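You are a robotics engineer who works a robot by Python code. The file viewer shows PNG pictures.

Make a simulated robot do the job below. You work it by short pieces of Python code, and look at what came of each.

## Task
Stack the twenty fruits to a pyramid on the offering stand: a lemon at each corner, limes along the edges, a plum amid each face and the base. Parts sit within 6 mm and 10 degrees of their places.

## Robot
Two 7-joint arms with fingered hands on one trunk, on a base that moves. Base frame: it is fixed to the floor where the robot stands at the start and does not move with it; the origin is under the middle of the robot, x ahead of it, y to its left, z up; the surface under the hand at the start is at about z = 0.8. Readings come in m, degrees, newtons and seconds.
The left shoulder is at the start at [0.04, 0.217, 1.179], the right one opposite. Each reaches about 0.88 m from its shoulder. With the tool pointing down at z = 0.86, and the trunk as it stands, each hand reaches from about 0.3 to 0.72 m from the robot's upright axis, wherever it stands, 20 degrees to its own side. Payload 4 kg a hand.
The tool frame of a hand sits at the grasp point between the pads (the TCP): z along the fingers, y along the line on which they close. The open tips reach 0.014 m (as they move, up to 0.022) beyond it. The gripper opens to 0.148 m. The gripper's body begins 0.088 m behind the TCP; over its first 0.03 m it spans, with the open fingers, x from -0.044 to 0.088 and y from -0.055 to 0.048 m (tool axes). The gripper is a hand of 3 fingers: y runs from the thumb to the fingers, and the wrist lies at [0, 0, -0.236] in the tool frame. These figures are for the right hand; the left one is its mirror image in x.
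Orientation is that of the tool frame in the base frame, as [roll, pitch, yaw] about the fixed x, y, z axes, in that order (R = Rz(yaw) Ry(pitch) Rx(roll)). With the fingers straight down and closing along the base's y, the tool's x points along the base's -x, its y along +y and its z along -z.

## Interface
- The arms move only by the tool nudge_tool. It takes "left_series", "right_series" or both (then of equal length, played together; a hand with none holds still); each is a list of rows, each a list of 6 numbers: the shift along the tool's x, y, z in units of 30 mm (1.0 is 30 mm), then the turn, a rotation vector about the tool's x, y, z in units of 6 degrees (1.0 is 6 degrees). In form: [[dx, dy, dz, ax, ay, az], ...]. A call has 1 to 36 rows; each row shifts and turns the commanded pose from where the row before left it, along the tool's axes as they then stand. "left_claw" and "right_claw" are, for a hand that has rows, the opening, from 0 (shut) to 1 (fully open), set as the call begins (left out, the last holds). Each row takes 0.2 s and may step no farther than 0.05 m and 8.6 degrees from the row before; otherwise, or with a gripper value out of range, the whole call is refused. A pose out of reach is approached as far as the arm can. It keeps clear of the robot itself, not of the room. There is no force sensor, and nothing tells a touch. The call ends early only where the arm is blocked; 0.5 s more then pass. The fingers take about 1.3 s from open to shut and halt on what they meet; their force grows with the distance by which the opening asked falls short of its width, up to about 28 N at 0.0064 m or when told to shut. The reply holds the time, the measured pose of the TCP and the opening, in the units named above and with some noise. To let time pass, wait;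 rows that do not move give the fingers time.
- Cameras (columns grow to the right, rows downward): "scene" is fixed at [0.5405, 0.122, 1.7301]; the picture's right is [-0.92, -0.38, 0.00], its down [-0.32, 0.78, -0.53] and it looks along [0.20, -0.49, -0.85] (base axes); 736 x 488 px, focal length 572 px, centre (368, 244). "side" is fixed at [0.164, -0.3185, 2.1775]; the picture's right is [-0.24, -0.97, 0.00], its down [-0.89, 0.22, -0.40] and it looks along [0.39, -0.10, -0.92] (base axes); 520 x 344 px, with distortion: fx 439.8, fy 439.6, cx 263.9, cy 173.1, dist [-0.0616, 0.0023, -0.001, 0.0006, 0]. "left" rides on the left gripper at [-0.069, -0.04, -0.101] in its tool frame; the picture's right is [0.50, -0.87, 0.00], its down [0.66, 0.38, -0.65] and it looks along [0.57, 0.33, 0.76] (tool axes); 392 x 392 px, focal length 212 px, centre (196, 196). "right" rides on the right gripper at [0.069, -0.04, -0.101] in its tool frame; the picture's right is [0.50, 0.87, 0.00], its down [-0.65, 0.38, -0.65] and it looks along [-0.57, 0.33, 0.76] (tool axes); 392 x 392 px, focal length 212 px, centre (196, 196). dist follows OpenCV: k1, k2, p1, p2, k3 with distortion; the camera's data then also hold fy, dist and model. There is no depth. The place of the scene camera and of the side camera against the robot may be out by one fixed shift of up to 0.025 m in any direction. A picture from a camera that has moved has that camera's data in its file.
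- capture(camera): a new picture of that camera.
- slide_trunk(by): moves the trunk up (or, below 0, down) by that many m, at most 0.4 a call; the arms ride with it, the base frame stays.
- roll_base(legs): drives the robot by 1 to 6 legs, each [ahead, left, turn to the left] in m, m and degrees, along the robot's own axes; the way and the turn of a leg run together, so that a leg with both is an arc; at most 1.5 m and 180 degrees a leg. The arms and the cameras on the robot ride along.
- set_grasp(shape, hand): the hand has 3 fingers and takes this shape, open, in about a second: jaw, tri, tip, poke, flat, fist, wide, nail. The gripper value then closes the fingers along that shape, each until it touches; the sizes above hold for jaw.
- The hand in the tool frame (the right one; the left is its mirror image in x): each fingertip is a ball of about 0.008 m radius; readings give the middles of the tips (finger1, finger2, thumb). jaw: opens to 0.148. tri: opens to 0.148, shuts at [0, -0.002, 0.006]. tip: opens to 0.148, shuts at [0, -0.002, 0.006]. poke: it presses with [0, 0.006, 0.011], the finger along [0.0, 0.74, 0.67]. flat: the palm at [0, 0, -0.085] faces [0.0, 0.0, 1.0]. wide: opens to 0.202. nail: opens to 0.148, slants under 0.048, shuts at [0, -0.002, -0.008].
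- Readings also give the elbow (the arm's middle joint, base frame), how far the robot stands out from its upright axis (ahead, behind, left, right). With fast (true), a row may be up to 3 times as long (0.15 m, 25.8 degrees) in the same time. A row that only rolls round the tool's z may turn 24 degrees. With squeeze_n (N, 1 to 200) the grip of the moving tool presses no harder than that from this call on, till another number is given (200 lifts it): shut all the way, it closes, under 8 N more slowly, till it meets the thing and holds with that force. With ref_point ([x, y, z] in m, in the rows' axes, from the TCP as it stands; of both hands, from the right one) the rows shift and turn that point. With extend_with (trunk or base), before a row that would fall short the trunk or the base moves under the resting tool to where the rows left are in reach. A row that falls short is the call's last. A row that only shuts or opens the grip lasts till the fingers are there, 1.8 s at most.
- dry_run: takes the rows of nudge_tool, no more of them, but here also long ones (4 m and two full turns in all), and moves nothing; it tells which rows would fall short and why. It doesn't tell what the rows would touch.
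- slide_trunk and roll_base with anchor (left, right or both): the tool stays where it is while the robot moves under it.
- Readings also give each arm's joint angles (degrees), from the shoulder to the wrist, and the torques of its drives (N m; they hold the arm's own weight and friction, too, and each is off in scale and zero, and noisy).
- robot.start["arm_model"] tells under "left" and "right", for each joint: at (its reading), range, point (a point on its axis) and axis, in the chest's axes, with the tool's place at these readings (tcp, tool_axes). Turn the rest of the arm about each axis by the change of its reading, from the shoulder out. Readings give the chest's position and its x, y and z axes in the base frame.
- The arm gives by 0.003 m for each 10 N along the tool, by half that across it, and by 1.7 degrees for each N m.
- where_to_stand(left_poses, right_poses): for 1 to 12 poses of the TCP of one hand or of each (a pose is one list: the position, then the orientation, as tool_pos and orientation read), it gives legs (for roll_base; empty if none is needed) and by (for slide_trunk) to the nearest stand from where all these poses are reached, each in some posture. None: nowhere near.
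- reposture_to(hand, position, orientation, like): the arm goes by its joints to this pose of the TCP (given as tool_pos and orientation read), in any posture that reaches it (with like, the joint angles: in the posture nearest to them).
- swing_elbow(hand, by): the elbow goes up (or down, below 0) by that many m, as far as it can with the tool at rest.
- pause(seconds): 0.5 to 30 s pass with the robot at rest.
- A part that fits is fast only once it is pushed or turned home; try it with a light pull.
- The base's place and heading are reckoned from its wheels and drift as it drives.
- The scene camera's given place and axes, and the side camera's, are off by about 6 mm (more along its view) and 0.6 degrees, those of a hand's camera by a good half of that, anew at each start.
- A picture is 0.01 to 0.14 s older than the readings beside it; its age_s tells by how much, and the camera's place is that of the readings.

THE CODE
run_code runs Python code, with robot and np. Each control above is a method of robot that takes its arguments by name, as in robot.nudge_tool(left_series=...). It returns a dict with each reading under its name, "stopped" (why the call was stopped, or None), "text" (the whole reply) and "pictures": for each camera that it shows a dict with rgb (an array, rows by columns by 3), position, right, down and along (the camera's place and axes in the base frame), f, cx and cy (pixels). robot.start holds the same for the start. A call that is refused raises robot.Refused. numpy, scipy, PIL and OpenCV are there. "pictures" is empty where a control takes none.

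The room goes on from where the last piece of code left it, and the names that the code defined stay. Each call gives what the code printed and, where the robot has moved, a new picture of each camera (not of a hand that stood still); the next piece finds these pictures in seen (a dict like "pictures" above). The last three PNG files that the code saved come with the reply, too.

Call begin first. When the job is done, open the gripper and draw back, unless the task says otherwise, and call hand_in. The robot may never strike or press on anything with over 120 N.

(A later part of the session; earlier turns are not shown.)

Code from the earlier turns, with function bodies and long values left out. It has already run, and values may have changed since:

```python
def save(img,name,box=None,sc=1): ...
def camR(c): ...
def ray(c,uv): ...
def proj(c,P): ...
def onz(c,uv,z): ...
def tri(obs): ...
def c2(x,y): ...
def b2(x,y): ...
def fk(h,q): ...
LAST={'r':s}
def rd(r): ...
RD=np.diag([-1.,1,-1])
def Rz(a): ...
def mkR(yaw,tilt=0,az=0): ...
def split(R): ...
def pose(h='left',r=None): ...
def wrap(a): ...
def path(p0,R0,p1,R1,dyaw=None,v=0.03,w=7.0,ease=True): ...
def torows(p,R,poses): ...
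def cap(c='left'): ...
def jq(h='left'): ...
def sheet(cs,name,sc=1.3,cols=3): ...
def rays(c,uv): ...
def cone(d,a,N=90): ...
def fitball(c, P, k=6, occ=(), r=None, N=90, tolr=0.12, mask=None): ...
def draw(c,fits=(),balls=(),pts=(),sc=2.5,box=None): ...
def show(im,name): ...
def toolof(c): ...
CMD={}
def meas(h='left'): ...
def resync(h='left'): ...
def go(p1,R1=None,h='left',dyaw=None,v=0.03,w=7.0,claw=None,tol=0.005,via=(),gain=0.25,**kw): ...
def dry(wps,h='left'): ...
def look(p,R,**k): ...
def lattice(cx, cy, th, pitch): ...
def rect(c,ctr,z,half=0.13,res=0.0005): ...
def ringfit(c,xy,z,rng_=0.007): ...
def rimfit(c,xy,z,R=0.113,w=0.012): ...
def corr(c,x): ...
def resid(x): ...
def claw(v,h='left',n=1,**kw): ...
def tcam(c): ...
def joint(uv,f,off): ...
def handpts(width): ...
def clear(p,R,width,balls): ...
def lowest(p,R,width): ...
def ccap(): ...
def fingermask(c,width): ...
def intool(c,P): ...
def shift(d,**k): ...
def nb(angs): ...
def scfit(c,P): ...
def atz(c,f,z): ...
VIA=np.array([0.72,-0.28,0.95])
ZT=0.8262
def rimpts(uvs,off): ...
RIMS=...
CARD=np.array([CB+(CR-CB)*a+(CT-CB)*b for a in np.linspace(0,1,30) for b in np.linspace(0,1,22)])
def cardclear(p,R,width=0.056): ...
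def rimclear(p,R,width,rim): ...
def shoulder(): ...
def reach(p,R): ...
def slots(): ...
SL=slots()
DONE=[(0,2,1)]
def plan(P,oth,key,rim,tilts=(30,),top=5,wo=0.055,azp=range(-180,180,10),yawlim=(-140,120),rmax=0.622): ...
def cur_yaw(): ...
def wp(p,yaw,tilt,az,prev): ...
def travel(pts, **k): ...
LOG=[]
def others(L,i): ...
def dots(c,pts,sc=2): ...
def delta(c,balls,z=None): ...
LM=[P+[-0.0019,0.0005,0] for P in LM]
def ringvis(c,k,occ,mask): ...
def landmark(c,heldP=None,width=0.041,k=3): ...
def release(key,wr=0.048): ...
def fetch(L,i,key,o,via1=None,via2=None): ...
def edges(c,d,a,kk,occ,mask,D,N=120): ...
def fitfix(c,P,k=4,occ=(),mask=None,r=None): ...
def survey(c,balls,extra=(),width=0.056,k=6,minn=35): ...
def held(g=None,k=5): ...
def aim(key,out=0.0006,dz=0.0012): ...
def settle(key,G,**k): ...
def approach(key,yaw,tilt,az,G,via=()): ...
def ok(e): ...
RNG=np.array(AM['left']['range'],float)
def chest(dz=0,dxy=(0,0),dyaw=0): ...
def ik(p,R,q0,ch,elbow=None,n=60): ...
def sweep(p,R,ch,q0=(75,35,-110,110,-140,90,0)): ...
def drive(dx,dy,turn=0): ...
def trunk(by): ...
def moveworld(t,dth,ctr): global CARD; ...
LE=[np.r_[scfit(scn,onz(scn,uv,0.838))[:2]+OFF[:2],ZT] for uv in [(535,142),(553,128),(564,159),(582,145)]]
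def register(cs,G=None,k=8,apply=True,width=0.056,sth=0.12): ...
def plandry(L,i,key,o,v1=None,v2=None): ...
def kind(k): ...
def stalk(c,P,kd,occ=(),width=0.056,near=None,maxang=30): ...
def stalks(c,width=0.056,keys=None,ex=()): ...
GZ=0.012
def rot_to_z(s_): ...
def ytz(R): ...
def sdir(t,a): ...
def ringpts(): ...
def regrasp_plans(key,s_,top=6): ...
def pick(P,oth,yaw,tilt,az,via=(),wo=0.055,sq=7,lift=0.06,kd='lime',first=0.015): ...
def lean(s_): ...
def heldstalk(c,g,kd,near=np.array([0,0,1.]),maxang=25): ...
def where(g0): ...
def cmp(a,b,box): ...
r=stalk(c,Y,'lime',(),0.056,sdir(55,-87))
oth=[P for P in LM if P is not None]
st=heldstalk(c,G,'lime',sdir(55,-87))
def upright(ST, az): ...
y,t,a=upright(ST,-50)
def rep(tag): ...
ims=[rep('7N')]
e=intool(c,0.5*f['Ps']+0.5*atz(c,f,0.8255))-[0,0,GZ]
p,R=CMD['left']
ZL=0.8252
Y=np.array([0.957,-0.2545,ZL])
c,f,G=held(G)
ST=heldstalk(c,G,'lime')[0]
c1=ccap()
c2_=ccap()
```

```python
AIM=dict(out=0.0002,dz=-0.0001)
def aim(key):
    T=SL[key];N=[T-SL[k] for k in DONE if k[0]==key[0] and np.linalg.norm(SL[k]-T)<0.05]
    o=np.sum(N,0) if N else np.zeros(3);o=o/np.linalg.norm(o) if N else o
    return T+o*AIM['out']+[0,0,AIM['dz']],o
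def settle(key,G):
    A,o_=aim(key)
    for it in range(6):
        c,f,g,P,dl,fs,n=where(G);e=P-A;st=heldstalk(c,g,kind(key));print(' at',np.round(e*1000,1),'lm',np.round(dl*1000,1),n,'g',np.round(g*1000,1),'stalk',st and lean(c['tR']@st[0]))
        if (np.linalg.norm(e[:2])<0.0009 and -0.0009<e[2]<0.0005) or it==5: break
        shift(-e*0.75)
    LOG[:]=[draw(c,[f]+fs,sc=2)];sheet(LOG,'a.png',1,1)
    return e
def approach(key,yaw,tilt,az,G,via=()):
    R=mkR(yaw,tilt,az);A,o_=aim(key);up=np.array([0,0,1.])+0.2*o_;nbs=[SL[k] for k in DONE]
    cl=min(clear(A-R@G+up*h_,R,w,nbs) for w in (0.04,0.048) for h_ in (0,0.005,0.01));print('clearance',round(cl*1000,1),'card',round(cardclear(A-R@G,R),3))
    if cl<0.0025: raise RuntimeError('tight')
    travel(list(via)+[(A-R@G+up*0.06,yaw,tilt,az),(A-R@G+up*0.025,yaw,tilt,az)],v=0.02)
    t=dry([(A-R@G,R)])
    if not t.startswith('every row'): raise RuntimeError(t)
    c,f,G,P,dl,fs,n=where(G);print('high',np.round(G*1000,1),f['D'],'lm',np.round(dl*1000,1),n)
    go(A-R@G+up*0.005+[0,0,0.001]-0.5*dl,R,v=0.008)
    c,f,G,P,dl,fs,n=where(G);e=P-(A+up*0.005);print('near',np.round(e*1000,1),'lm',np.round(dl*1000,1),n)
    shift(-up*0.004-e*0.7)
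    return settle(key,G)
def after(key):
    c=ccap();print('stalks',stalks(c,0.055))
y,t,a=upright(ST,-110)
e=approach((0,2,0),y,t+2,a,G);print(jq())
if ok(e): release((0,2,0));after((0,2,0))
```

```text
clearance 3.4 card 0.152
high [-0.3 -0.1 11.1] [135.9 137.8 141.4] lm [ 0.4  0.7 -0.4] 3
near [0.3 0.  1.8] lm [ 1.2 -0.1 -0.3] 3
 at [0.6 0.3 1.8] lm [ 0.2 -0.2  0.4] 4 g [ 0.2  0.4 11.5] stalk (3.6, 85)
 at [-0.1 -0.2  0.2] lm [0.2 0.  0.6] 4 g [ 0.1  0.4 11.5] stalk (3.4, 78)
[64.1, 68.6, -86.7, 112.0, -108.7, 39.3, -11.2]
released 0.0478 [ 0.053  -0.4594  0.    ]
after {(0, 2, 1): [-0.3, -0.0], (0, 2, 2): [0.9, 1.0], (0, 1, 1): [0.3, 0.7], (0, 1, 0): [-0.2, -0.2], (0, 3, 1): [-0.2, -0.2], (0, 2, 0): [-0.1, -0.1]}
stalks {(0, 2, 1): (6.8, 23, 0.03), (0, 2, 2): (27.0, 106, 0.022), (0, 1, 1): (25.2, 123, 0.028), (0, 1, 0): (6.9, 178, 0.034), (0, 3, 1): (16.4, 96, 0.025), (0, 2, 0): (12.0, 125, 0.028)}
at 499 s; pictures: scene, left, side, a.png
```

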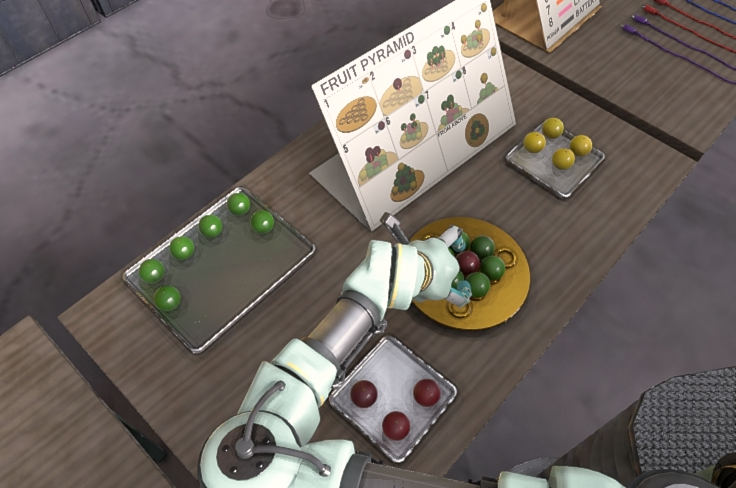

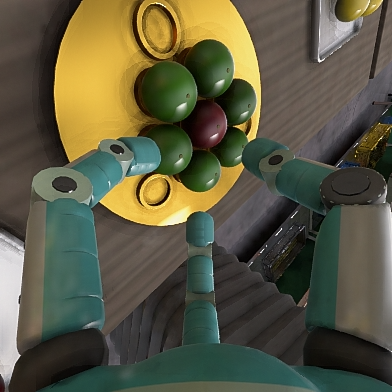

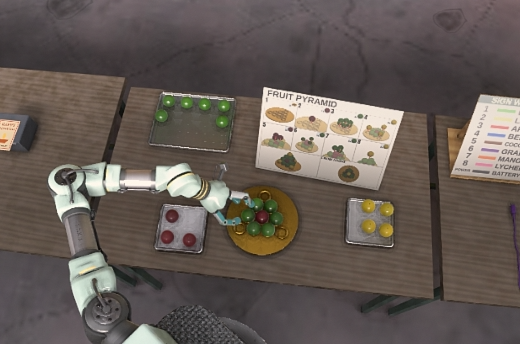

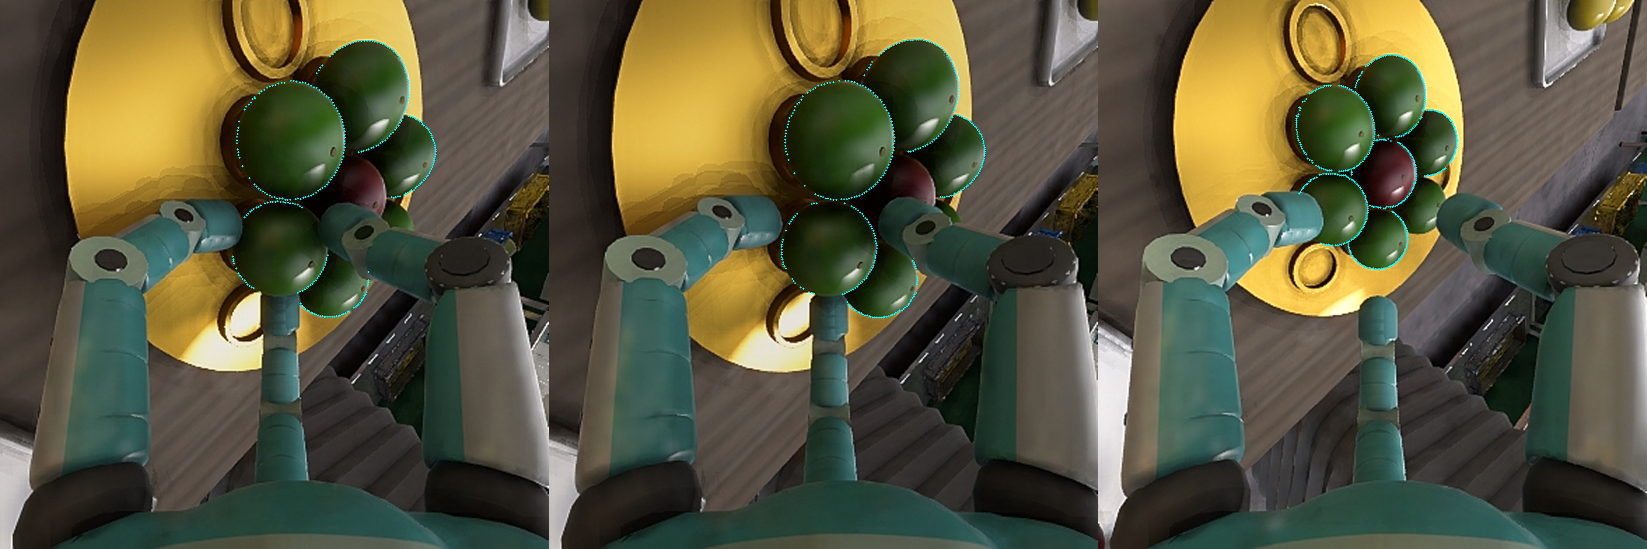

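```python
def topview(yaw=-80,tilt=28,h=0.075,w=0.6):
    az=yaw-30;top=max(SL[k][2] for k in DONE);p=SL[(0,2,1)].copy();p[2]=top+h
    travel([(p,yaw,tilt,az)],claw=w);rd(robot.pause(seconds=0.6));c=ccap();wd=LAST['r']['left_gripper_width']
    dl,fs,n=landmark(c,None,wd,k=4)
    print('pos',{k:np.round((atz(c,f,SL[k][2]-dl[2])+dl-SL[k])[:2]*1000,1).tolist() for k,f in zip(DONE,fs) if f},'lm',np.round(dl*1000,1))
    print('stalks',stalks(c,wd));show(draw(c,sc=3),'b.png');return c
go(CMD['left'][0]+[0,0,0.02])
c=topview()
```

```text
pos {(0, 2, 1): [-0.1, 0.3], (0, 2, 2): [0.1, 0.4], (0, 1, 1): [0.0, -0.1], (0, 3, 2): [0.0, -0.4], (0, 1, 0): [0.1, -0.3], (0, 3, 1): [-0.6, -0.1], (0, 2, 0): [-0.3, 0.1]} lm [1.9 0.2 0.1]
stalks {(0, 2, 1): (5.0, 11, 0.063), (0, 2, 2): (9.5, 73, 0.046), (0, 1, 1): (4.7, 175, 0.054), (0, 3, 2): (12.7, -27, 0.054), (0, 1, 0): (8.5, -172, 0.054), (0, 3, 1): (9.2, -105, 0.035), (0, 2, 0): (25.2, 178, 0.034)}
at 503 s; pictures: scene, left, side, b.png
```

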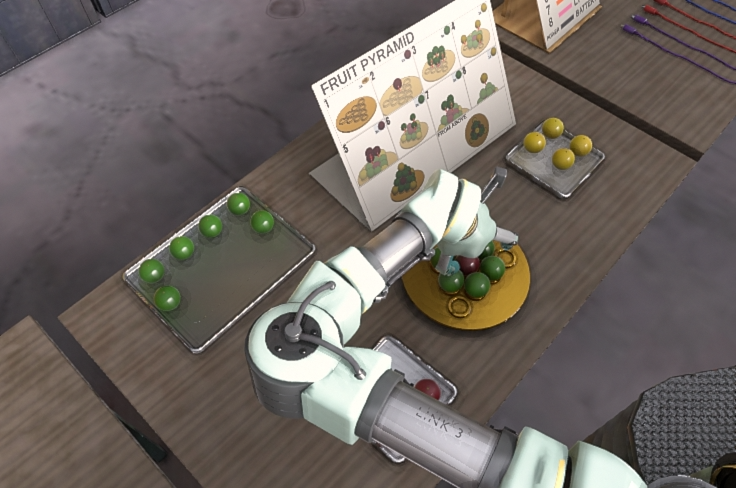

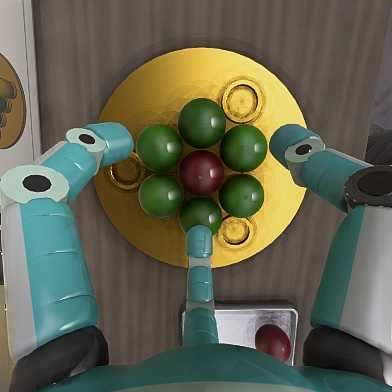

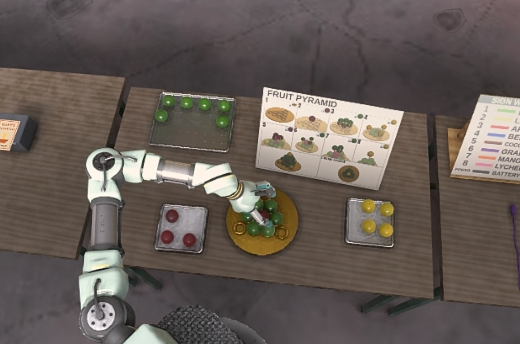

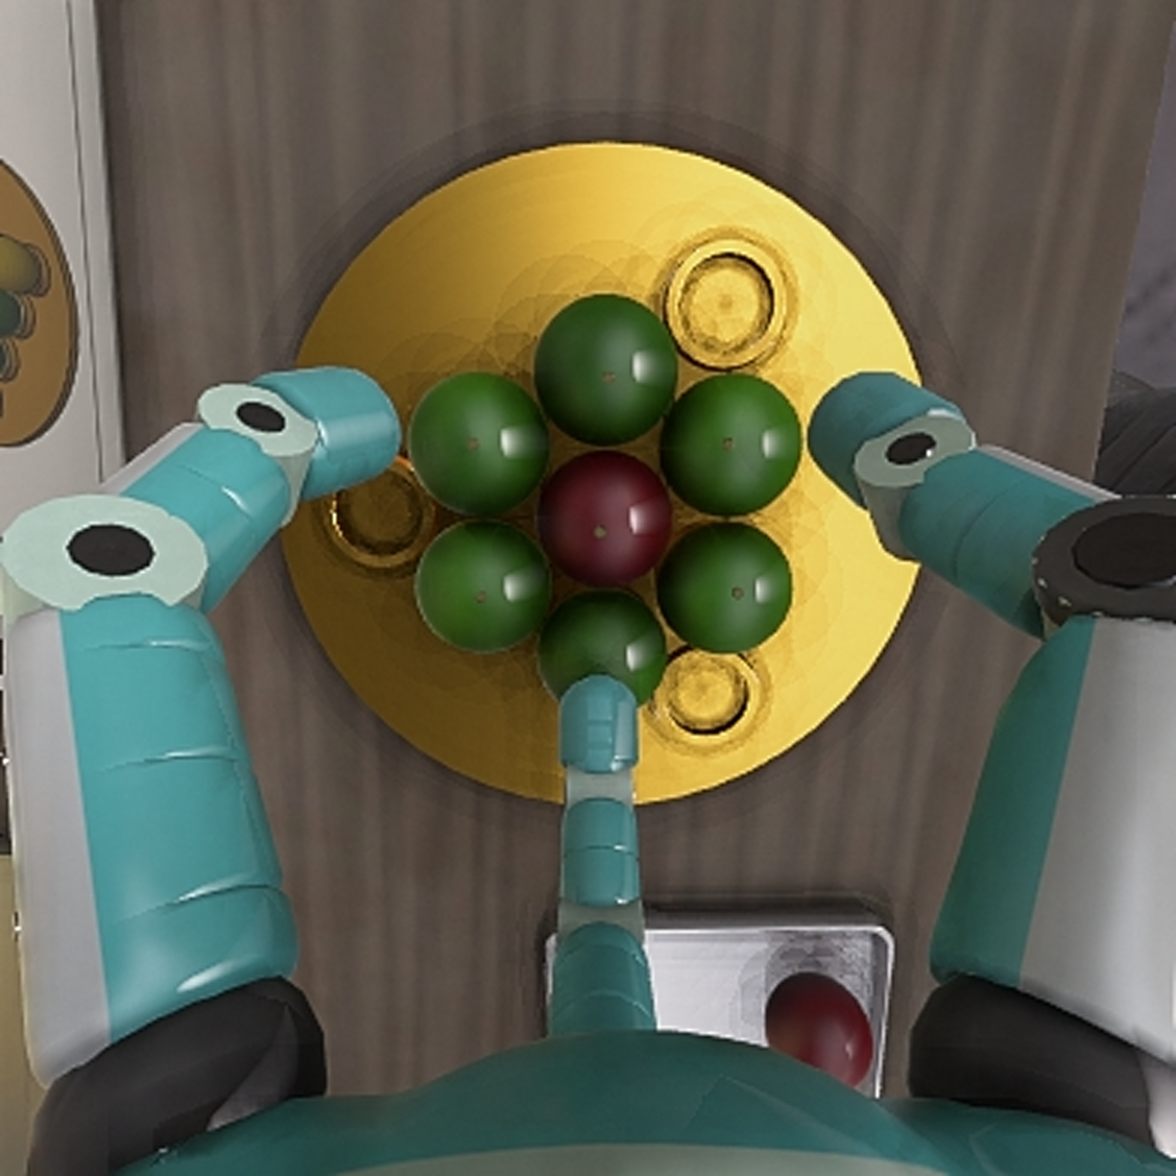

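```python
def straighten(key,ya,tilt,az,extra=1.0):
    T=SL[key].copy();DONE.remove(key);nbs=[SL[k] for k in DONE]
    try:
        G=pick(T,nbs,ya,tilt,az,via=[(T+[0,0,0.10],ya,tilt*0.7,az)],wo=0.052,lift=0,kd=kind(key),first=0.002)
    except Exception: DONE.append(key);raise
    c,f,G,P,dl,fs,n=where(G);st=heldstalk(c,G,kind(key),maxang=20)
    p,R=CMD['left'];s_=R@st[0];Rb=rot_to_z(s_)@R;print('lean',lean(s_),'->',np.round(ytz(Rb),1),'pos',np.round((P-T)*1000,1))
    cl=min(clear(T-Rb@G,Rb,w,nbs) for w in (0.04,0.049));print('clearance',cl)
    if cl<0.002: raise RuntimeError('tight')
    go(p+R@G-Rb@G+(T+[0,0,0.002]-P)*0.7,Rb,w=2.5,v=0.004)
    e=settle(key,G)
    if ok(e): release(key)
    return e
pl=regrasp_plans((0,3,2),sdir(12.5,-28),40)
for o in pl[:16]: print([float(a) for a in o[:4]],o[4],o[5])
```

```text
[5.8, 5.8, 9.6, 4.9] (100, 42, 5) (103.0, 53.0, -1.0)
[5.8, 5.8, 9.6, 4.9] (-20, 42, 5) (-17.0, 53.0, -1.0)
[4.9, 5.5, 9.3, 3.9] (100, 42, 0) (102.0, 53.0, -5.0)
[4.9, 5.5, 9.3, 3.9] (-20, 42, 0) (-18.0, 53.0, -5.0)
[4.6, 4.6, 5.7, 4.1] (110, 39, 10) (113.0, 49.0, 2.0)
[4.6, 4.6, 5.7, 4.1] (-10, 39, 10) (-7.0, 49.0, 2.0)
[4.6, 4.6, 5.7, 4.1] (-130, 39, 10) (-127.0, 49.0, 2.0)
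[4.4, 4.8, 5.5, 3.4] (110, 42, 10) (113.0, 52.0, 3.0)
[4.4, 4.8, 5.5, 3.4] (-10, 42, 10) (-7.0, 52.0, 3.0)
[4.4, 4.8, 5.5, 3.4] (-130, 42, 10) (-127.0, 52.0, 3.0)
[4.3, 4.3, 4.7, 5.2] (110, 39, 15) (113.0, 49.0, 7.0)
[4.3, 4.3, 4.7, 5.2] (-10, 39, 15) (-7.0, 49.0, 7.0)
[4.3, 4.3, 4.7, 5.2] (-130, 39, 15) (-127.0, 49.0, 7.0)
[4.2, 5.9, 8.9, 3.2] (100, 42, 10) (103.0, 52.0, 3.0)
[4.2, 5.9, 8.9, 3.2] (-20, 42, 10) (-17.0, 52.0, 3.0)
[4.2, 4.4, 6.8, 3.2] (110, 39, 5) (112.0, 50.0, -2.0)
at 503 s; pictures: none, as the robot has not moved
```

```python
T=SL[(0,3,2)]
print(dry([(T+[0,0,0.10],mkR(-10,28,10)),(T+[-0.008,0,0.009],mkR(-10,39,10)),(T+[-0.008,0,0.009],mkR(-7,50,2)),(T+[-0.03,0,0.07],mkR(-7,50,2))]))
e=straighten((0,3,2),-10,39,10);print(jq())
```

```text
every row is in reach
left fingertips at the last pose, as now bent (base frame): [[0.542, -0.408, 0.951], [0.484, -0.396, 0.882], [0.508, -0.48, 0.907]]
hover [-0.7 -1.4  0. ] 69
before close [-0.2  0.7 -0.1] 1
held [ 1.2  0.9 12.8] 0.0387 [139.3 138.8 143.4] stalk (13.7, -28)
lean (13.8, -27) -> [-6.9 50.6  2.1] pos [-1.8  0.3  1.1]
clearance 0.004795801358967653
 at [0.6 0.7 2. ] lm [ 0.5 -0.1  0.4] 5 g [ 0.7  1.1 13. ] stalk (2.6, -157)
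 at [0.4 0.3 1.3] lm [0.2 0.8 0.3] 5 g [ 0.6  1.4 13.2] stalk (2.3, -146)
 at [0.2 0.4 1.2] lm [0.3 0.7 0.4] 5 g [ 0.6  1.4 13. ] stalk (1.7, -150)
 at [-0.6 -0.2  0.2] lm [0.8 0.3 0.4] 5 g [ 0.5  1.5 12.9] stalk (1.6, -148)
released 0.0474 [-0.0974 -0.0738  0.    ]
after {(0, 2, 1): [0.3, 0.5], (0, 2, 2): [0.3, 0.2], (0, 1, 1): [-0.2, -0.1], (0, 1, 0): [-0.0, -0.3], (0, 3, 1): [-0.8, -0.6], (0, 3, 2): [-0.0, -0.1]}
[99.2, 4.0, -126.0, 106.8, -152.3, 127.2, 19.2]
at 522 s; pictures: scene, left, side, a.png
```

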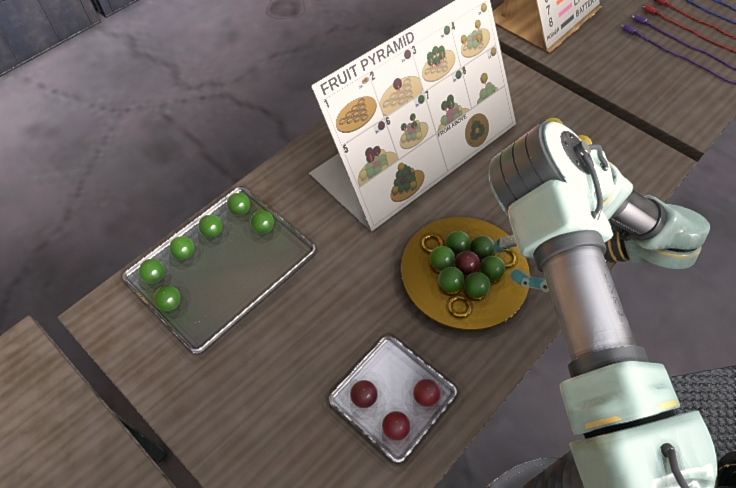

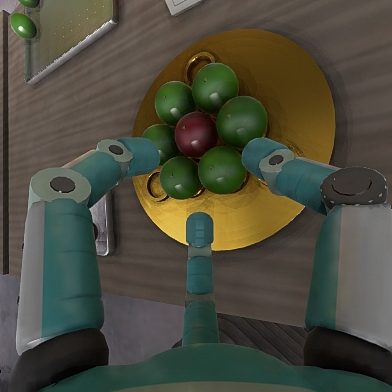

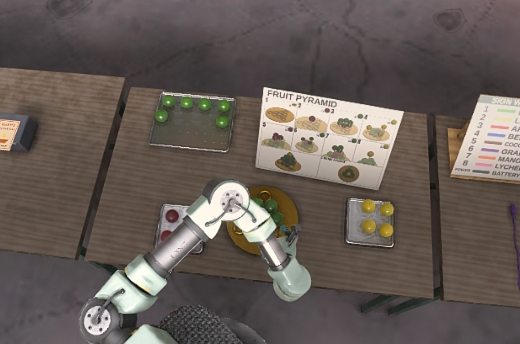

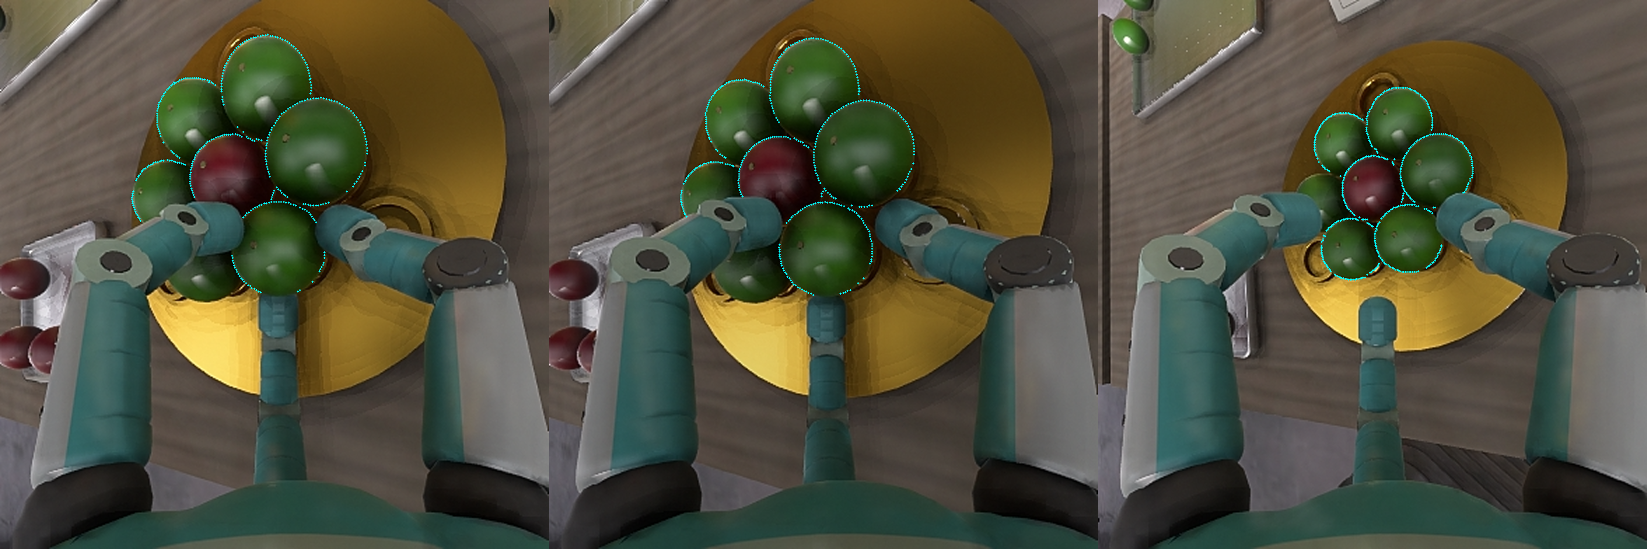

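```python
go(CMD['left'][0]+[0.01,0,0.02])
c=topview(h=0.09,w=0.8)
for key,s_ in (((0,3,1),sdir(9,-108)),((0,1,0),sdir(8,-172)),((0,2,2),sdir(9.5,73))):
    T=SL[key];seen_=set()
    for o in regrasp_plans(key,s_,60):
        if o[0]<3.5 or o[4][1:] in seen_ or abs(o[4][0])>90: continue
        seen_.add(o[4][1:]);Ra=mkR(*o[4]);Rb=mkR(*o[5]);g=np.array([0,0,GZ])
        print(key,float(o[0]),o[4],o[5],round(cardclear(T-Rb@g,Rb),3),dry([(T+[0,0,0.10],mkR(o[4][0],o[4][1]*0.7,o[4][2]),o[4][0]-cur_yaw()),(T-Ra@g,Ra),(T-Rb@g,Rb),(T-Rb@(g+[0,0,0.02])+[0,0,0.045],Rb)]).split('\n')[0][:100])
        if len(seen_)>=4: break
```

```text
pos {(0, 2, 1): [-0.1, 0.2], (0, 2, 2): [0.2, 0.4], (0, 1, 1): [-0.0, 0.0], (0, 1, 0): [0.1, -0.3], (0, 3, 1): [-0.3, -0.3], (0, 2, 0): [-0.2, -0.0], (0, 3, 2): [0.3, -0.1]} lm [0.3 0.3 0.5]
stalks {(0, 2, 1): (4.5, 6, 0.063), (0, 2, 2): (9.2, 77, 0.042), (0, 1, 1): (5.5, 177, 0.048), (0, 1, 0): (8.5, -171, 0.043), (0, 3, 1): (8.8, -104, 0.034), (0, 2, 0): (1.9, 81, 0.043), (0, 3, 2): (0.9, -148, 0.038)}
(0, 3, 1) 5.6 (30, 42, -40) (33.0, 46.0, -49.0) 0.21 left hand would fall short: row 6, 7, 8 (row 6: joint 3, 5 at its end (1 is at the shoulder); short 
(0, 3, 1) 5.0 (30, 42, -35) (33.0, 45.0, -44.0) 0.209 left hand would fall short: row 6, 7, 8 (row 6: joint 3, 5 at its end (1 is at the shoulder); short 
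(0, 3, 1) 4.3 (40, 42, -30) (43.0, 45.0, -39.0) 0.207 left hand would fall short: row 6, 7, 8 (row 6: joint 3, 5 at its end (1 is at the shoulder); short 
(0, 3, 1) 4.3 (30, 39, -45) (33.0, 44.0, -54.0) 0.208 left hand would fall short: row 5, 6, 7 (row 5: joint 3, 5 at its end (1 is at the shoulder); short 
(0, 1, 0) 5.7 (30, 42, -165) (30.0, 50.0, -166.0) 0.042 every row is in reach
(0, 1, 0) 5.6 (30, 42, -160) (31.0, 50.0, -162.0) 0.048 every row is in reach
(0, 1, 0) 5.1 (30, 42, -170) (30.0, 50.0, -171.0) 0.035 every row is in reach
(0, 1, 0) 5.0 (30, 42, -155) (31.0, 50.0, -157.0) 0.055 every row is in reach
(0, 2, 2) 5.7 (30, 42, 75) (30.0, 51.0, 74.0) 0.117 left hand would fall short: row 6, 7, 8 (row 6: the arm is stretched; short by 0.018 m and 3.0 degre
(0, 2, 2) 5.2 (30, 42, 80) (30.0, 51.0, 79.0) 0.107 left hand would fall short: row 6, 7, 8 (row 6: the arm is stretched; short by 0.028 m and 4.0 degre
(0, 2, 2) 5.1 (30, 42, 70) (30.0, 51.0, 70.0) 0.126 left hand would fall short: row 6, 7, 8 (row 6: the arm is stretched; short by 0.008 m and 1.0 degre
(0, 2, 2) 5.0 (40, 42, 85) (41.0, 51.0, 83.0) 0.111 left hand would fall short: row 6, 7, 8 (row 6: the arm is stretched; short by 0.031 m and 4.0 degre
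at 528 s; pictures: scene, left, side, b.png
```

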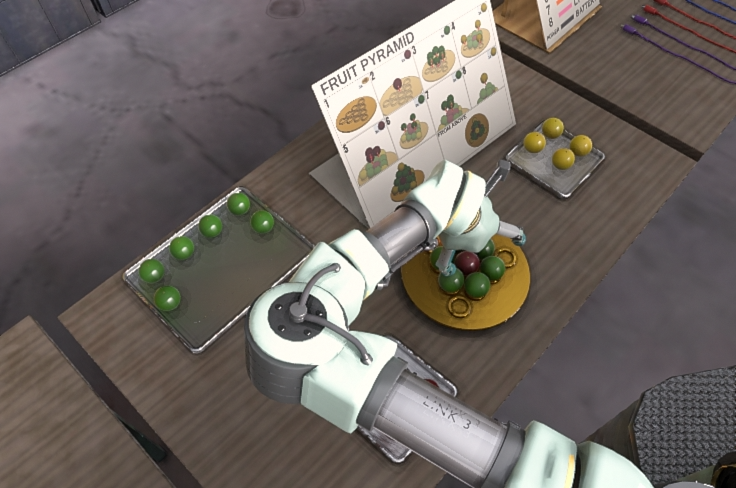

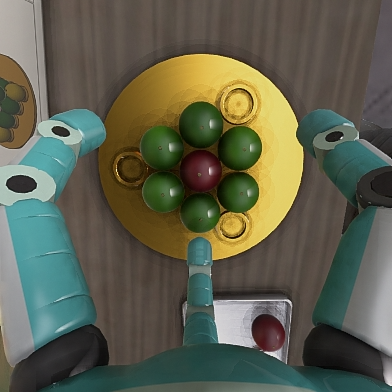

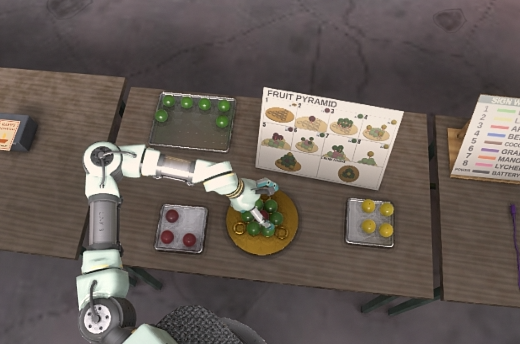

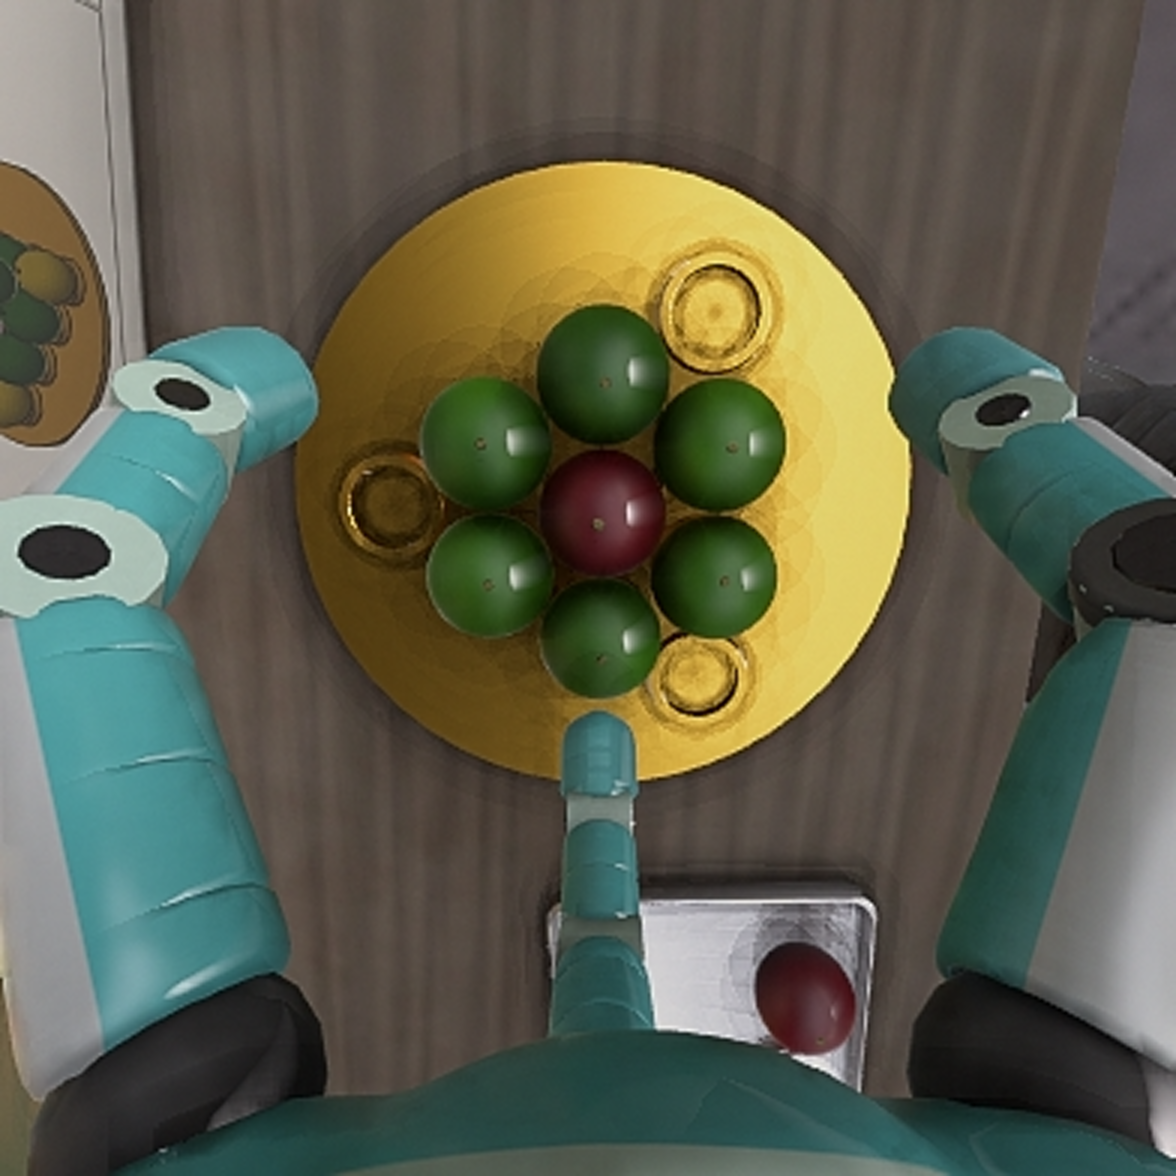

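```python
NV=np.array([0.934,-0.358]);TV=np.array([0.358,0.934])
def feas(p,R,ch,ezs=(-0.15,-0.1,-0.05,0,0.05,0.1)):
    o=[]
    for ez in ezs:
        q,e,el=ik(p,R,(80,40,-100,110,-130,80,0),ch,ez)
        if e<1e-3:
            m=np.minimum(q-RNG[:,0],RNG[:,1]-q)[:6].min();o.append(int(m))
        else: o.append(None)
    return o
g=np.array([0,0,GZ])
for dn,dt in ((0,-0.2),(0,-0.28),(-0.06,-0.2),(-0.06,-0.28),(-0.1,-0.25)):
    ch=chest(0,NV*dn+TV*dt);print('base',dn,dt)
    for nm,P,az in (('far',SL[(0,0,0)],160),('NL',SL[(0,3,0)],-80),('NR',SL[(0,3,3)],40),('lem2',LE[2],-50),('lem3',LE[3],-60),('lem0',LE[0],-50),('lem1',LE[1],-50)):
        R=mkR(0,30,az);print('  ',nm,feas(P-R@g,R,ch),feas(P-R@g+[0,0,0.06],R,ch) if nm[0]=='N' else '')
```

```text
base 0 -0.2
   far [None, 19, 44, 11, None, None] 
   NL [10, 10, 9, 10, -89, -66] [6, 6, 0, 6, -106, -84]
   NR [None, -16, 7, 24, 12, -2] [None, None, -10, 14, 26, 12]
   lem2 [-11, 0, 11, 20, 7, -15] 
   lem3 [-5, 6, 18, 23, 4, None] 
   lem0 [-6, 7, 19, 22, 1, None] 
   lem1 [-8, 9, 25, 17, -13, None] 
base 0 -0.28
   far [None, 15, 41, 12, None, None] 
   NL [15, 3, 16, 16, -129, -105] [13, 5, 13, 13, 13, -113]
   NR [None, -20, 2, 17, 8, -7] [None, None, -13, 10, 16, 7]
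   lem2 [-11, -2, 4, 11, 8, -9] 
   lem3 [-6, 2, 10, 17, 8, -11] 
   lem0 [-5, 4, 12, 20, 5, -17] 
   lem1 [-6, 5, 16, 23, 3, None] 
base -0.06 -0.2
   far [None, None, None, None, None, None] 
   NL [22, 22, 11, 22, -65, -56] [18, 18, 9, 18, -88, -69]
   NR [None, -17, 6, 24, 11, -6] [None, None, -11, 12, 25, 9]
   lem2 [-6, 6, 18, 22, 2, None] 
   lem3 [-2, 13, 27, 19, -6, None] 
   lem0 [-3, 13, 29, 16, -17, None] 
   lem1 [-11, 15, 33, 0, None, None] 
base -0.06 -0.28
   far [None, None, None, None, None, None] 
   NL [24, 12, 19, 27, -112, -86] [24, 13, -4, 24, 24, -98]
   NR [None, -18, 2, 18, 8, -9] [None, None, -12, 9, 22, 5]
   lem2 [-6, 3, 11, 19, 6, -16] 
   lem3 [-1, 9, 18, 23, 4, -26] 
   lem0 [0, 11, 22, 21, 0, None] 
   lem1 [-2, 12, 26, 19, -7, None] 
base -0.1 -0.25
   far [None, None, None, None, None, None] 
   NL [33, 26, 6, 33, -79, -63] [30, 27, 6, 30, 30, -77]
   NR [None, -17, 4, 21, 9, -10] [None, None, -11, 11, 23, 5]
   lem2 [-3, 8, 19, 22, 1, None] 
   lem3 [1, 15, 28, 20, -4, None] 
   lem0 [0, 17, 33, 15, -19, None] 
   lem1 [-6, 18, 36, 3, None, None]
at 528 s; pictures: none, as the robot has not moved
```

```python
travel([(np.r_[SL[(0,2,1)][:2],0.97],-60,0,0)],claw=0.5)
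d=TV*-0.24;drive(d[0],d[1])
C0=SL[(0,2,1)].copy();cs=[]
for yaw,tilt in ((-60,0),(40,0),(-80,20)):
    travel([(np.r_[C0[:2],0.93],yaw,tilt,yaw-30)],claw=0.7);rd(robot.pause(seconds=0.5));cs.append(ccap())
register(cs,None,width=0.103);print(jq())
ctr=np.mean(LE,0);cs=[]
for yaw in (20,-80):
    travel([(ctr+[-0.015,0.015,0.095],yaw,20,-55)],claw=0.7);rd(robot.pause(seconds=0.5));c=ccap();cs.append(c);c['fs']=survey(c,LE,(),0.103,k=10)
    print([None if f is None else np.round((atz(c,f,ZT)-P)[:2]*1000,1).tolist() for P,f in zip(LE,c['fs'])],[None if f is None else round(f['Ps'][2],4) for f in c['fs']],jq(),LAST['r']['left_elbow'])
for i in range(4):
    ob=[(c,c['fs'][i]['cuv']) for c in cs if c['fs'][i]]
    if len(ob)>1: print(i,tri(ob))
sheet([draw(c,c['fs'],sc=2) for c in cs],'a.png',1,2)
```

```text
base [0.0357, -0.3247, -57.1] hand [ 0.4934 -0.6487  0.9711]
register 22 [-2.  -1.5] 0.02 res mm [1.3 1.2 0.9 0.6 0.2 0.7 0.8 0.3 0.6 0.6 0.5 0.5 0.4 0.5 0.8 0.4 0.4 0.5 1.3 0.6 0.8 1.1]
[99.9, 90.2, -106.8, 119.4, -106.8, 77.7, -107.5]
[[3.7, 0.6], [4.2, 0.0], [4.2, -0.8], [4.2, 0.4]] [np.float64(0.8259), np.float64(0.8267), np.float64(0.826), np.float64(0.8265)] [87.6, 28.9, -94.8, 93.1, -138.7, 91.3, 27.8] [0.5448, -0.4437, 1.1732]
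[[4.5, -0.0], [4.8, -1.1], [4.3, -1.4], [4.2, -0.6]] [np.float64(0.8269), np.float64(0.8276), np.float64(0.8255), np.float64(0.8272)] [98.7, 26.1, -112.7, 92.2, -124.3, 75.4, -62.6] [0.5361, -0.4518, 1.2324]
0 (array([ 0.5381, -0.7657,  0.8267]), [np.float64(0.0004764567434479036), np.float64(0.000476456743447947)])
1 (array([ 0.5127, -0.8202,  0.826 ]), [np.float64(0.0005950359899650383), np.float64(0.0005950359899649811)])
2 (array([ 0.4737, -0.7449,  0.8259]), [np.float64(0.0002476757977565067), np.float64(0.00024767579775646304)])
3 (array([ 0.4478, -0.7943,  0.8253]), [np.float64(0.0004506613910226095), np.float64(0.0004506613910227605)])
at 557 s; pictures: scene, right, left, side, a.png
```

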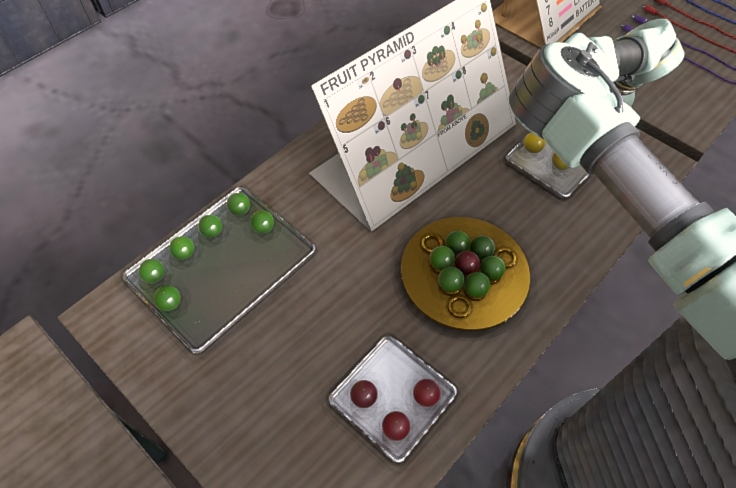

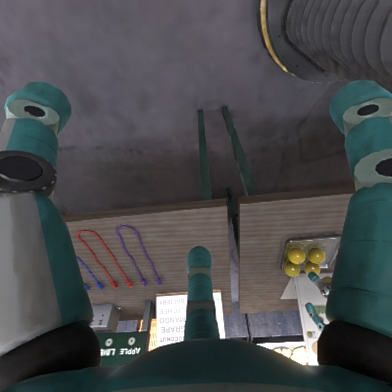

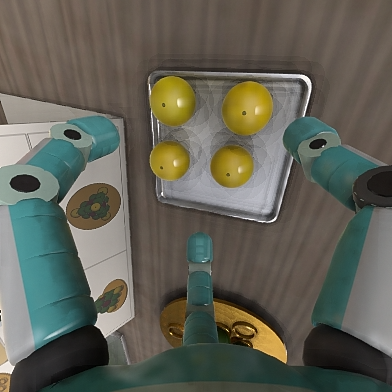

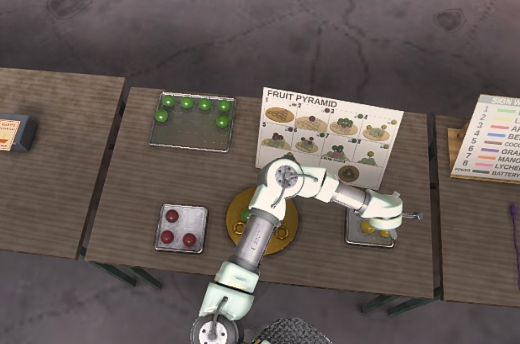

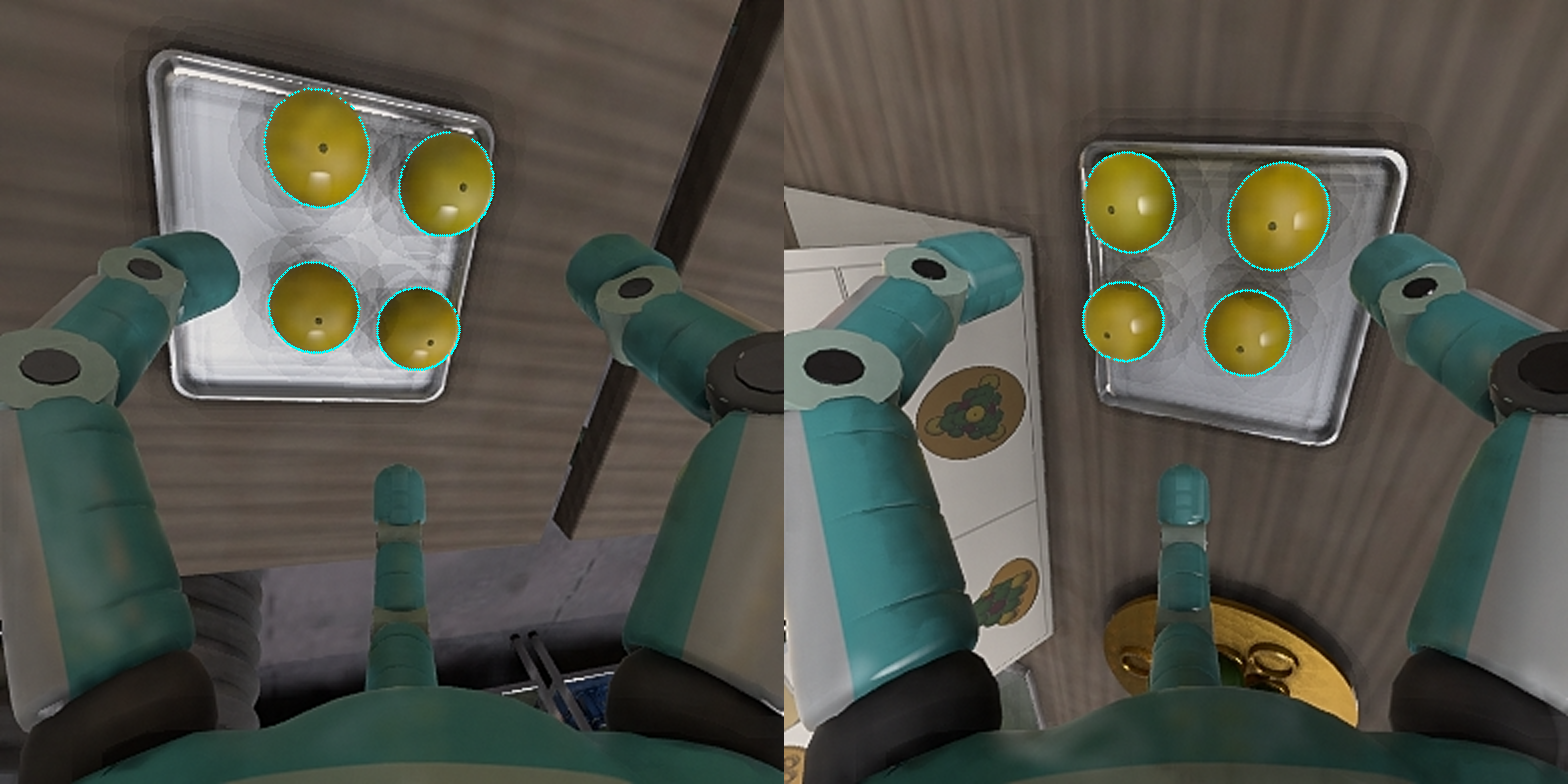

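```python
for i in range(4): LE[i]=np.r_[np.mean([atz(c,c['fs'][i],0.826)[:2] for c in cs],0),0.826]
c=cs[1];C=[onz(c,uv,0.814) for uv in [(149,71),(313,74),(276,224),(156,202)]]
RIMS['lemon']=np.vstack([np.linspace(a,b,40) for a,b in zip(C,C[1:]+C[:1])])
print(np.array(C));print('card corner',onz(c,(123,118.5),0.803),CARD[29*22],'BL',onz(c,(134.5,317),0.803),CARD[0])
VL=np.array([0.49,-0.60,0.95])
for i,key in ((2,(0,3,3)),(3,(0,0,0)),(0,(0,3,0))):
    oth_=[LE[j] for j in range(4) if j!=i and not(i==3 and j==2) and not(i==0 and j in(2,3))]
    for o in plan(LE[i],oth_,key,RIMS['lemon'],tilts=(30,),top=3): print(i,key,o,plandry(LE,i,key,o,[(VL,o['ya'],15,-50)],[(VL,(o['ya']+o['yb'])/2,5,-50)])[:90])
```

```text
[[ 0.5319 -0.8546  0.814 ]
 [ 0.3929 -0.8051  0.814 ]
 [ 0.4427 -0.6618  0.814 ]
 [ 0.5871 -0.7137  0.814 ]]
card corner [ 0.5906 -0.8234  0.803 ] [ 0.5866 -0.8233  0.8091] BL [ 0.7753 -0.4368  0.803 ] [ 0.7699 -0.4479  0.8076]
2 (0, 3, 3) {'tilt': 30, 'rel': -30, 'ya': -80, 'aa': -50, 'ca': 9.0, 'ra': np.float64(0.462), 'yb': 10, 'ab': 40, 'cb': np.float64(3.9)} every row is in reach
2 (0, 3, 3) {'tilt': 30, 'rel': -20, 'ya': -80, 'aa': -60, 'ca': 9.0, 'ra': np.float64(0.457), 'yb': 5, 'ab': 25, 'cb': np.float64(3.4)} every row is in reach
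2 (0, 3, 3) {'tilt': 30, 'rel': -150, 'ya': 120, 'aa': -90, 'ca': 9.0, 'ra': np.float64(0.471), 'yb': -110, 'ab': 40, 'cb': np.float64(3.9)} every row is in reach
3 (0, 0, 0) {'tilt': 30, 'rel': 90, 'ya': -10, 'aa': -100, 'ca': np.float64(7.0), 'ra': np.float64(0.511), 'yb': -110, 'ab': 160, 'cb': np.float64(3.9)} left hand would fall short: row 13, 14, 15 (row 13: joint 7 at its end (1 is at the should
3 (0, 0, 0) {'tilt': 30, 'rel': 80, 'ya': -20, 'aa': -100, 'ca': np.float64(8.2), 'ra': np.float64(0.511), 'yb': -105, 'ab': 175, 'cb': np.float64(3.2)} left hand would fall short: row 13, 14, 15 (row 13: joint 7 at its end (1 is at the should
3 (0, 0, 0) {'tilt': 30, 'rel': 100, 'ya': 30, 'aa': -70, 'ca': np.float64(7.8), 'ra': np.float64(0.49), 'yb': -115, 'ab': 145, 'cb': np.float64(3.4)} left hand would fall short: row 15, 16, 17 (row 15: joint 7 at its end (1 is at the should
0 (0, 3, 0) {'tilt': 30, 'rel': 90, 'ya': 30, 'aa': -60, 'ca': 9.0, 'ra': np.float64(0.503), 'yb': 10, 'ab': -80, 'cb': np.float64(3.9)} every row is in reach
0 (0, 3, 0) {'tilt': 30, 'rel': -30, 'ya': -90, 'aa': -60, 'ca': 9.0, 'ra': np.float64(0.503), 'yb': -110, 'ab': -80, 'cb': np.float64(3.9)} every row is in reach
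0 (0, 3, 0) {'tilt': 30, 'rel': 100, 'ya': 30, 'aa': -70, 'ca': 9.0, 'ra': np.float64(0.505), 'yb': 5, 'ab': -95, 'cb': np.float64(3.4)} every row is in reach
at 557 s; pictures: scene, side
```

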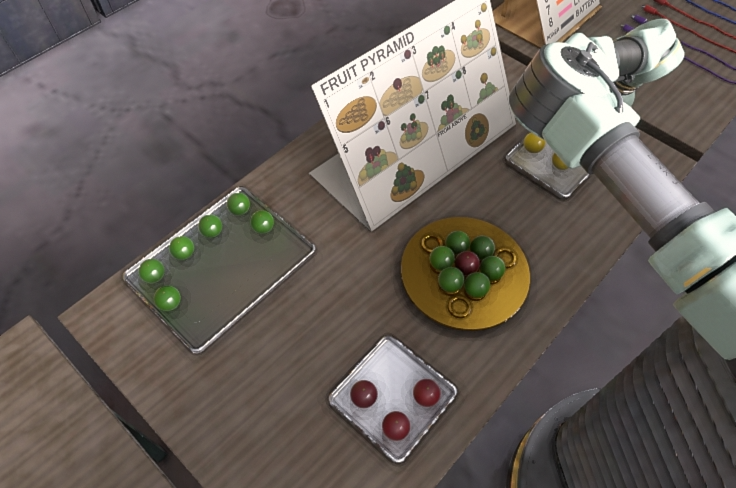

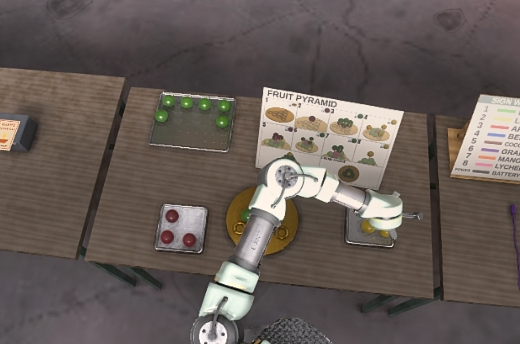

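```python
travel([(VL,-30,10,-50),(np.r_[C0[:2],0.95],0,0,0)],claw=0.38)
for key,s_ in (((0,3,1),sdir(9,-106)),((0,1,0),sdir(8.3,-172)),((0,2,2),sdir(9.4,75))):
    T=SL[key];seen_=set()
    for o in regrasp_plans(key,s_,200):
        if o[0]<3.2 or o[4][1:] in seen_ or abs(o[4][0])>90: continue
        if key==(0,3,1) and o[4][2]>-52: continue
        seen_.add(o[4][1:]);Ra=mkR(*o[4]);Rb=mkR(*o[5]);g=np.array([0,0,GZ])
        print(key,float(o[0]),o[4],o[5],round(cardclear(T-Rb@g,Rb),3),dry([(T+[0,0,0.10],mkR(o[4][0],o[4][1]*0.7,o[4][2]),o[4][0]-cur_yaw()),(T-Ra@g,Ra),(T-Rb@g,Rb),(T-Rb@(g+[0,0,0.02])+[0,0,0.045],Rb)]).split('\n')[0][:100])
        if len(seen_)>=6: break
```

```text
(0, 1, 0) 5.7 (30, 42, -165) (30.0, 50.0, -166.0) 0.042 every row is in reach
(0, 1, 0) 5.6 (30, 42, -160) (31.0, 50.0, -162.0) 0.048 every row is in reach
(0, 1, 0) 5.0 (30, 42, -170) (30.0, 50.0, -171.0) 0.035 every row is in reach
(0, 1, 0) 5.0 (40, 42, -155) (41.0, 50.0, -157.0) 0.067 every row is in reach
(0, 1, 0) 4.6 (30, 39, -170) (30.0, 47.0, -171.0) 0.038 every row is in reach
(0, 1, 0) 4.3 (40, 42, -150) (41.0, 50.0, -153.0) 0.072 every row is in reach
(0, 2, 2) 5.7 (30, 42, 75) (30.0, 51.0, 75.0) 0.115 every row is in reach
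(0, 2, 2) 5.1 (30, 42, 80) (30.0, 51.0, 79.0) 0.107 every row is in reach
(0, 2, 2) 5.1 (30, 42, 70) (30.0, 51.0, 70.0) 0.126 every row is in reach
(0, 2, 2) 5.0 (40, 42, 85) (41.0, 51.0, 83.0) 0.111 every row is in reach
(0, 2, 2) 4.6 (30, 39, 70) (30.0, 48.0, 71.0) 0.126 every row is in reach
(0, 2, 2) 4.4 (30, 39, 65) (29.0, 48.0, 66.0) 0.129 every row is in reach
at 561 s; pictures: scene, left, side
```

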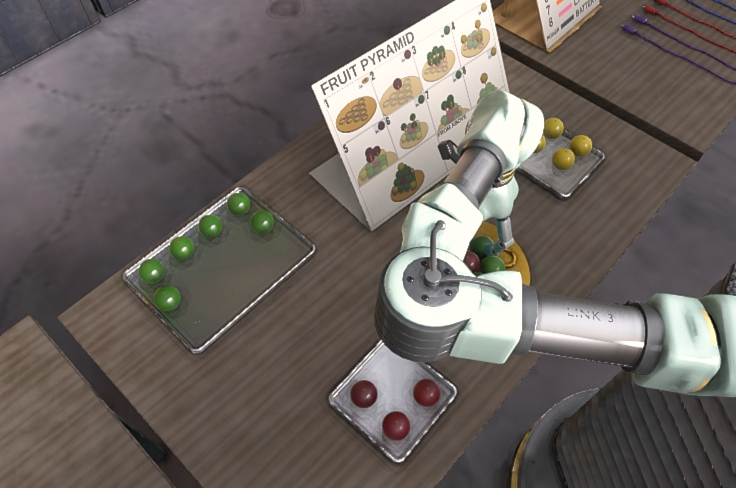

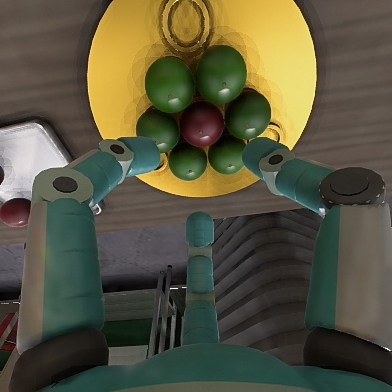

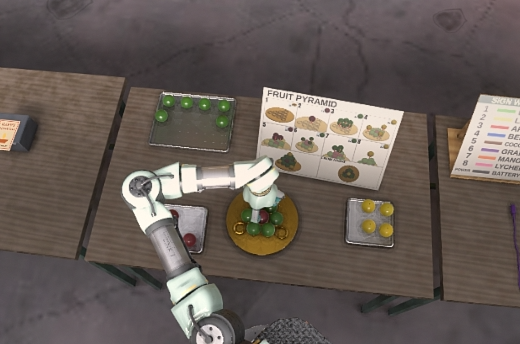

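```python
e=straighten((0,2,2),30,39,70);print(jq())
```

```text
hover [ 1.1 -0.2  0. ] 64
before close [-0.4  0.5 -0. ] 0
held [ 0.8  1.6 12.9] 0.0368 [139.7 138.2 143.6] stalk (8.8, 77)
Traceback (most recent call last):
  File "code69", line 2, in <module>
    e=straighten((0,2,2),30,39,70);print(jq())
  File "code62", line 5, in straighten
    G=pick(T,nbs,ya,tilt,az,via=[(T+[0,0,0.10],ya,tilt*0.7,az)],wo=0.052,lift=0,kd=kind(key),first=0.002)
  File "code53", line 28, in pick
    if not 0.0375<w<0.046 or g4[2]>0.0148: raise RuntimeError('grip too far out')
                                           ^^^^^^^^^^^^^^^^^^^^^^^^^^^^^^^^^^^^^^
RuntimeError: grip too far out
at 570 s; pictures: scene, left, side, a.png
```

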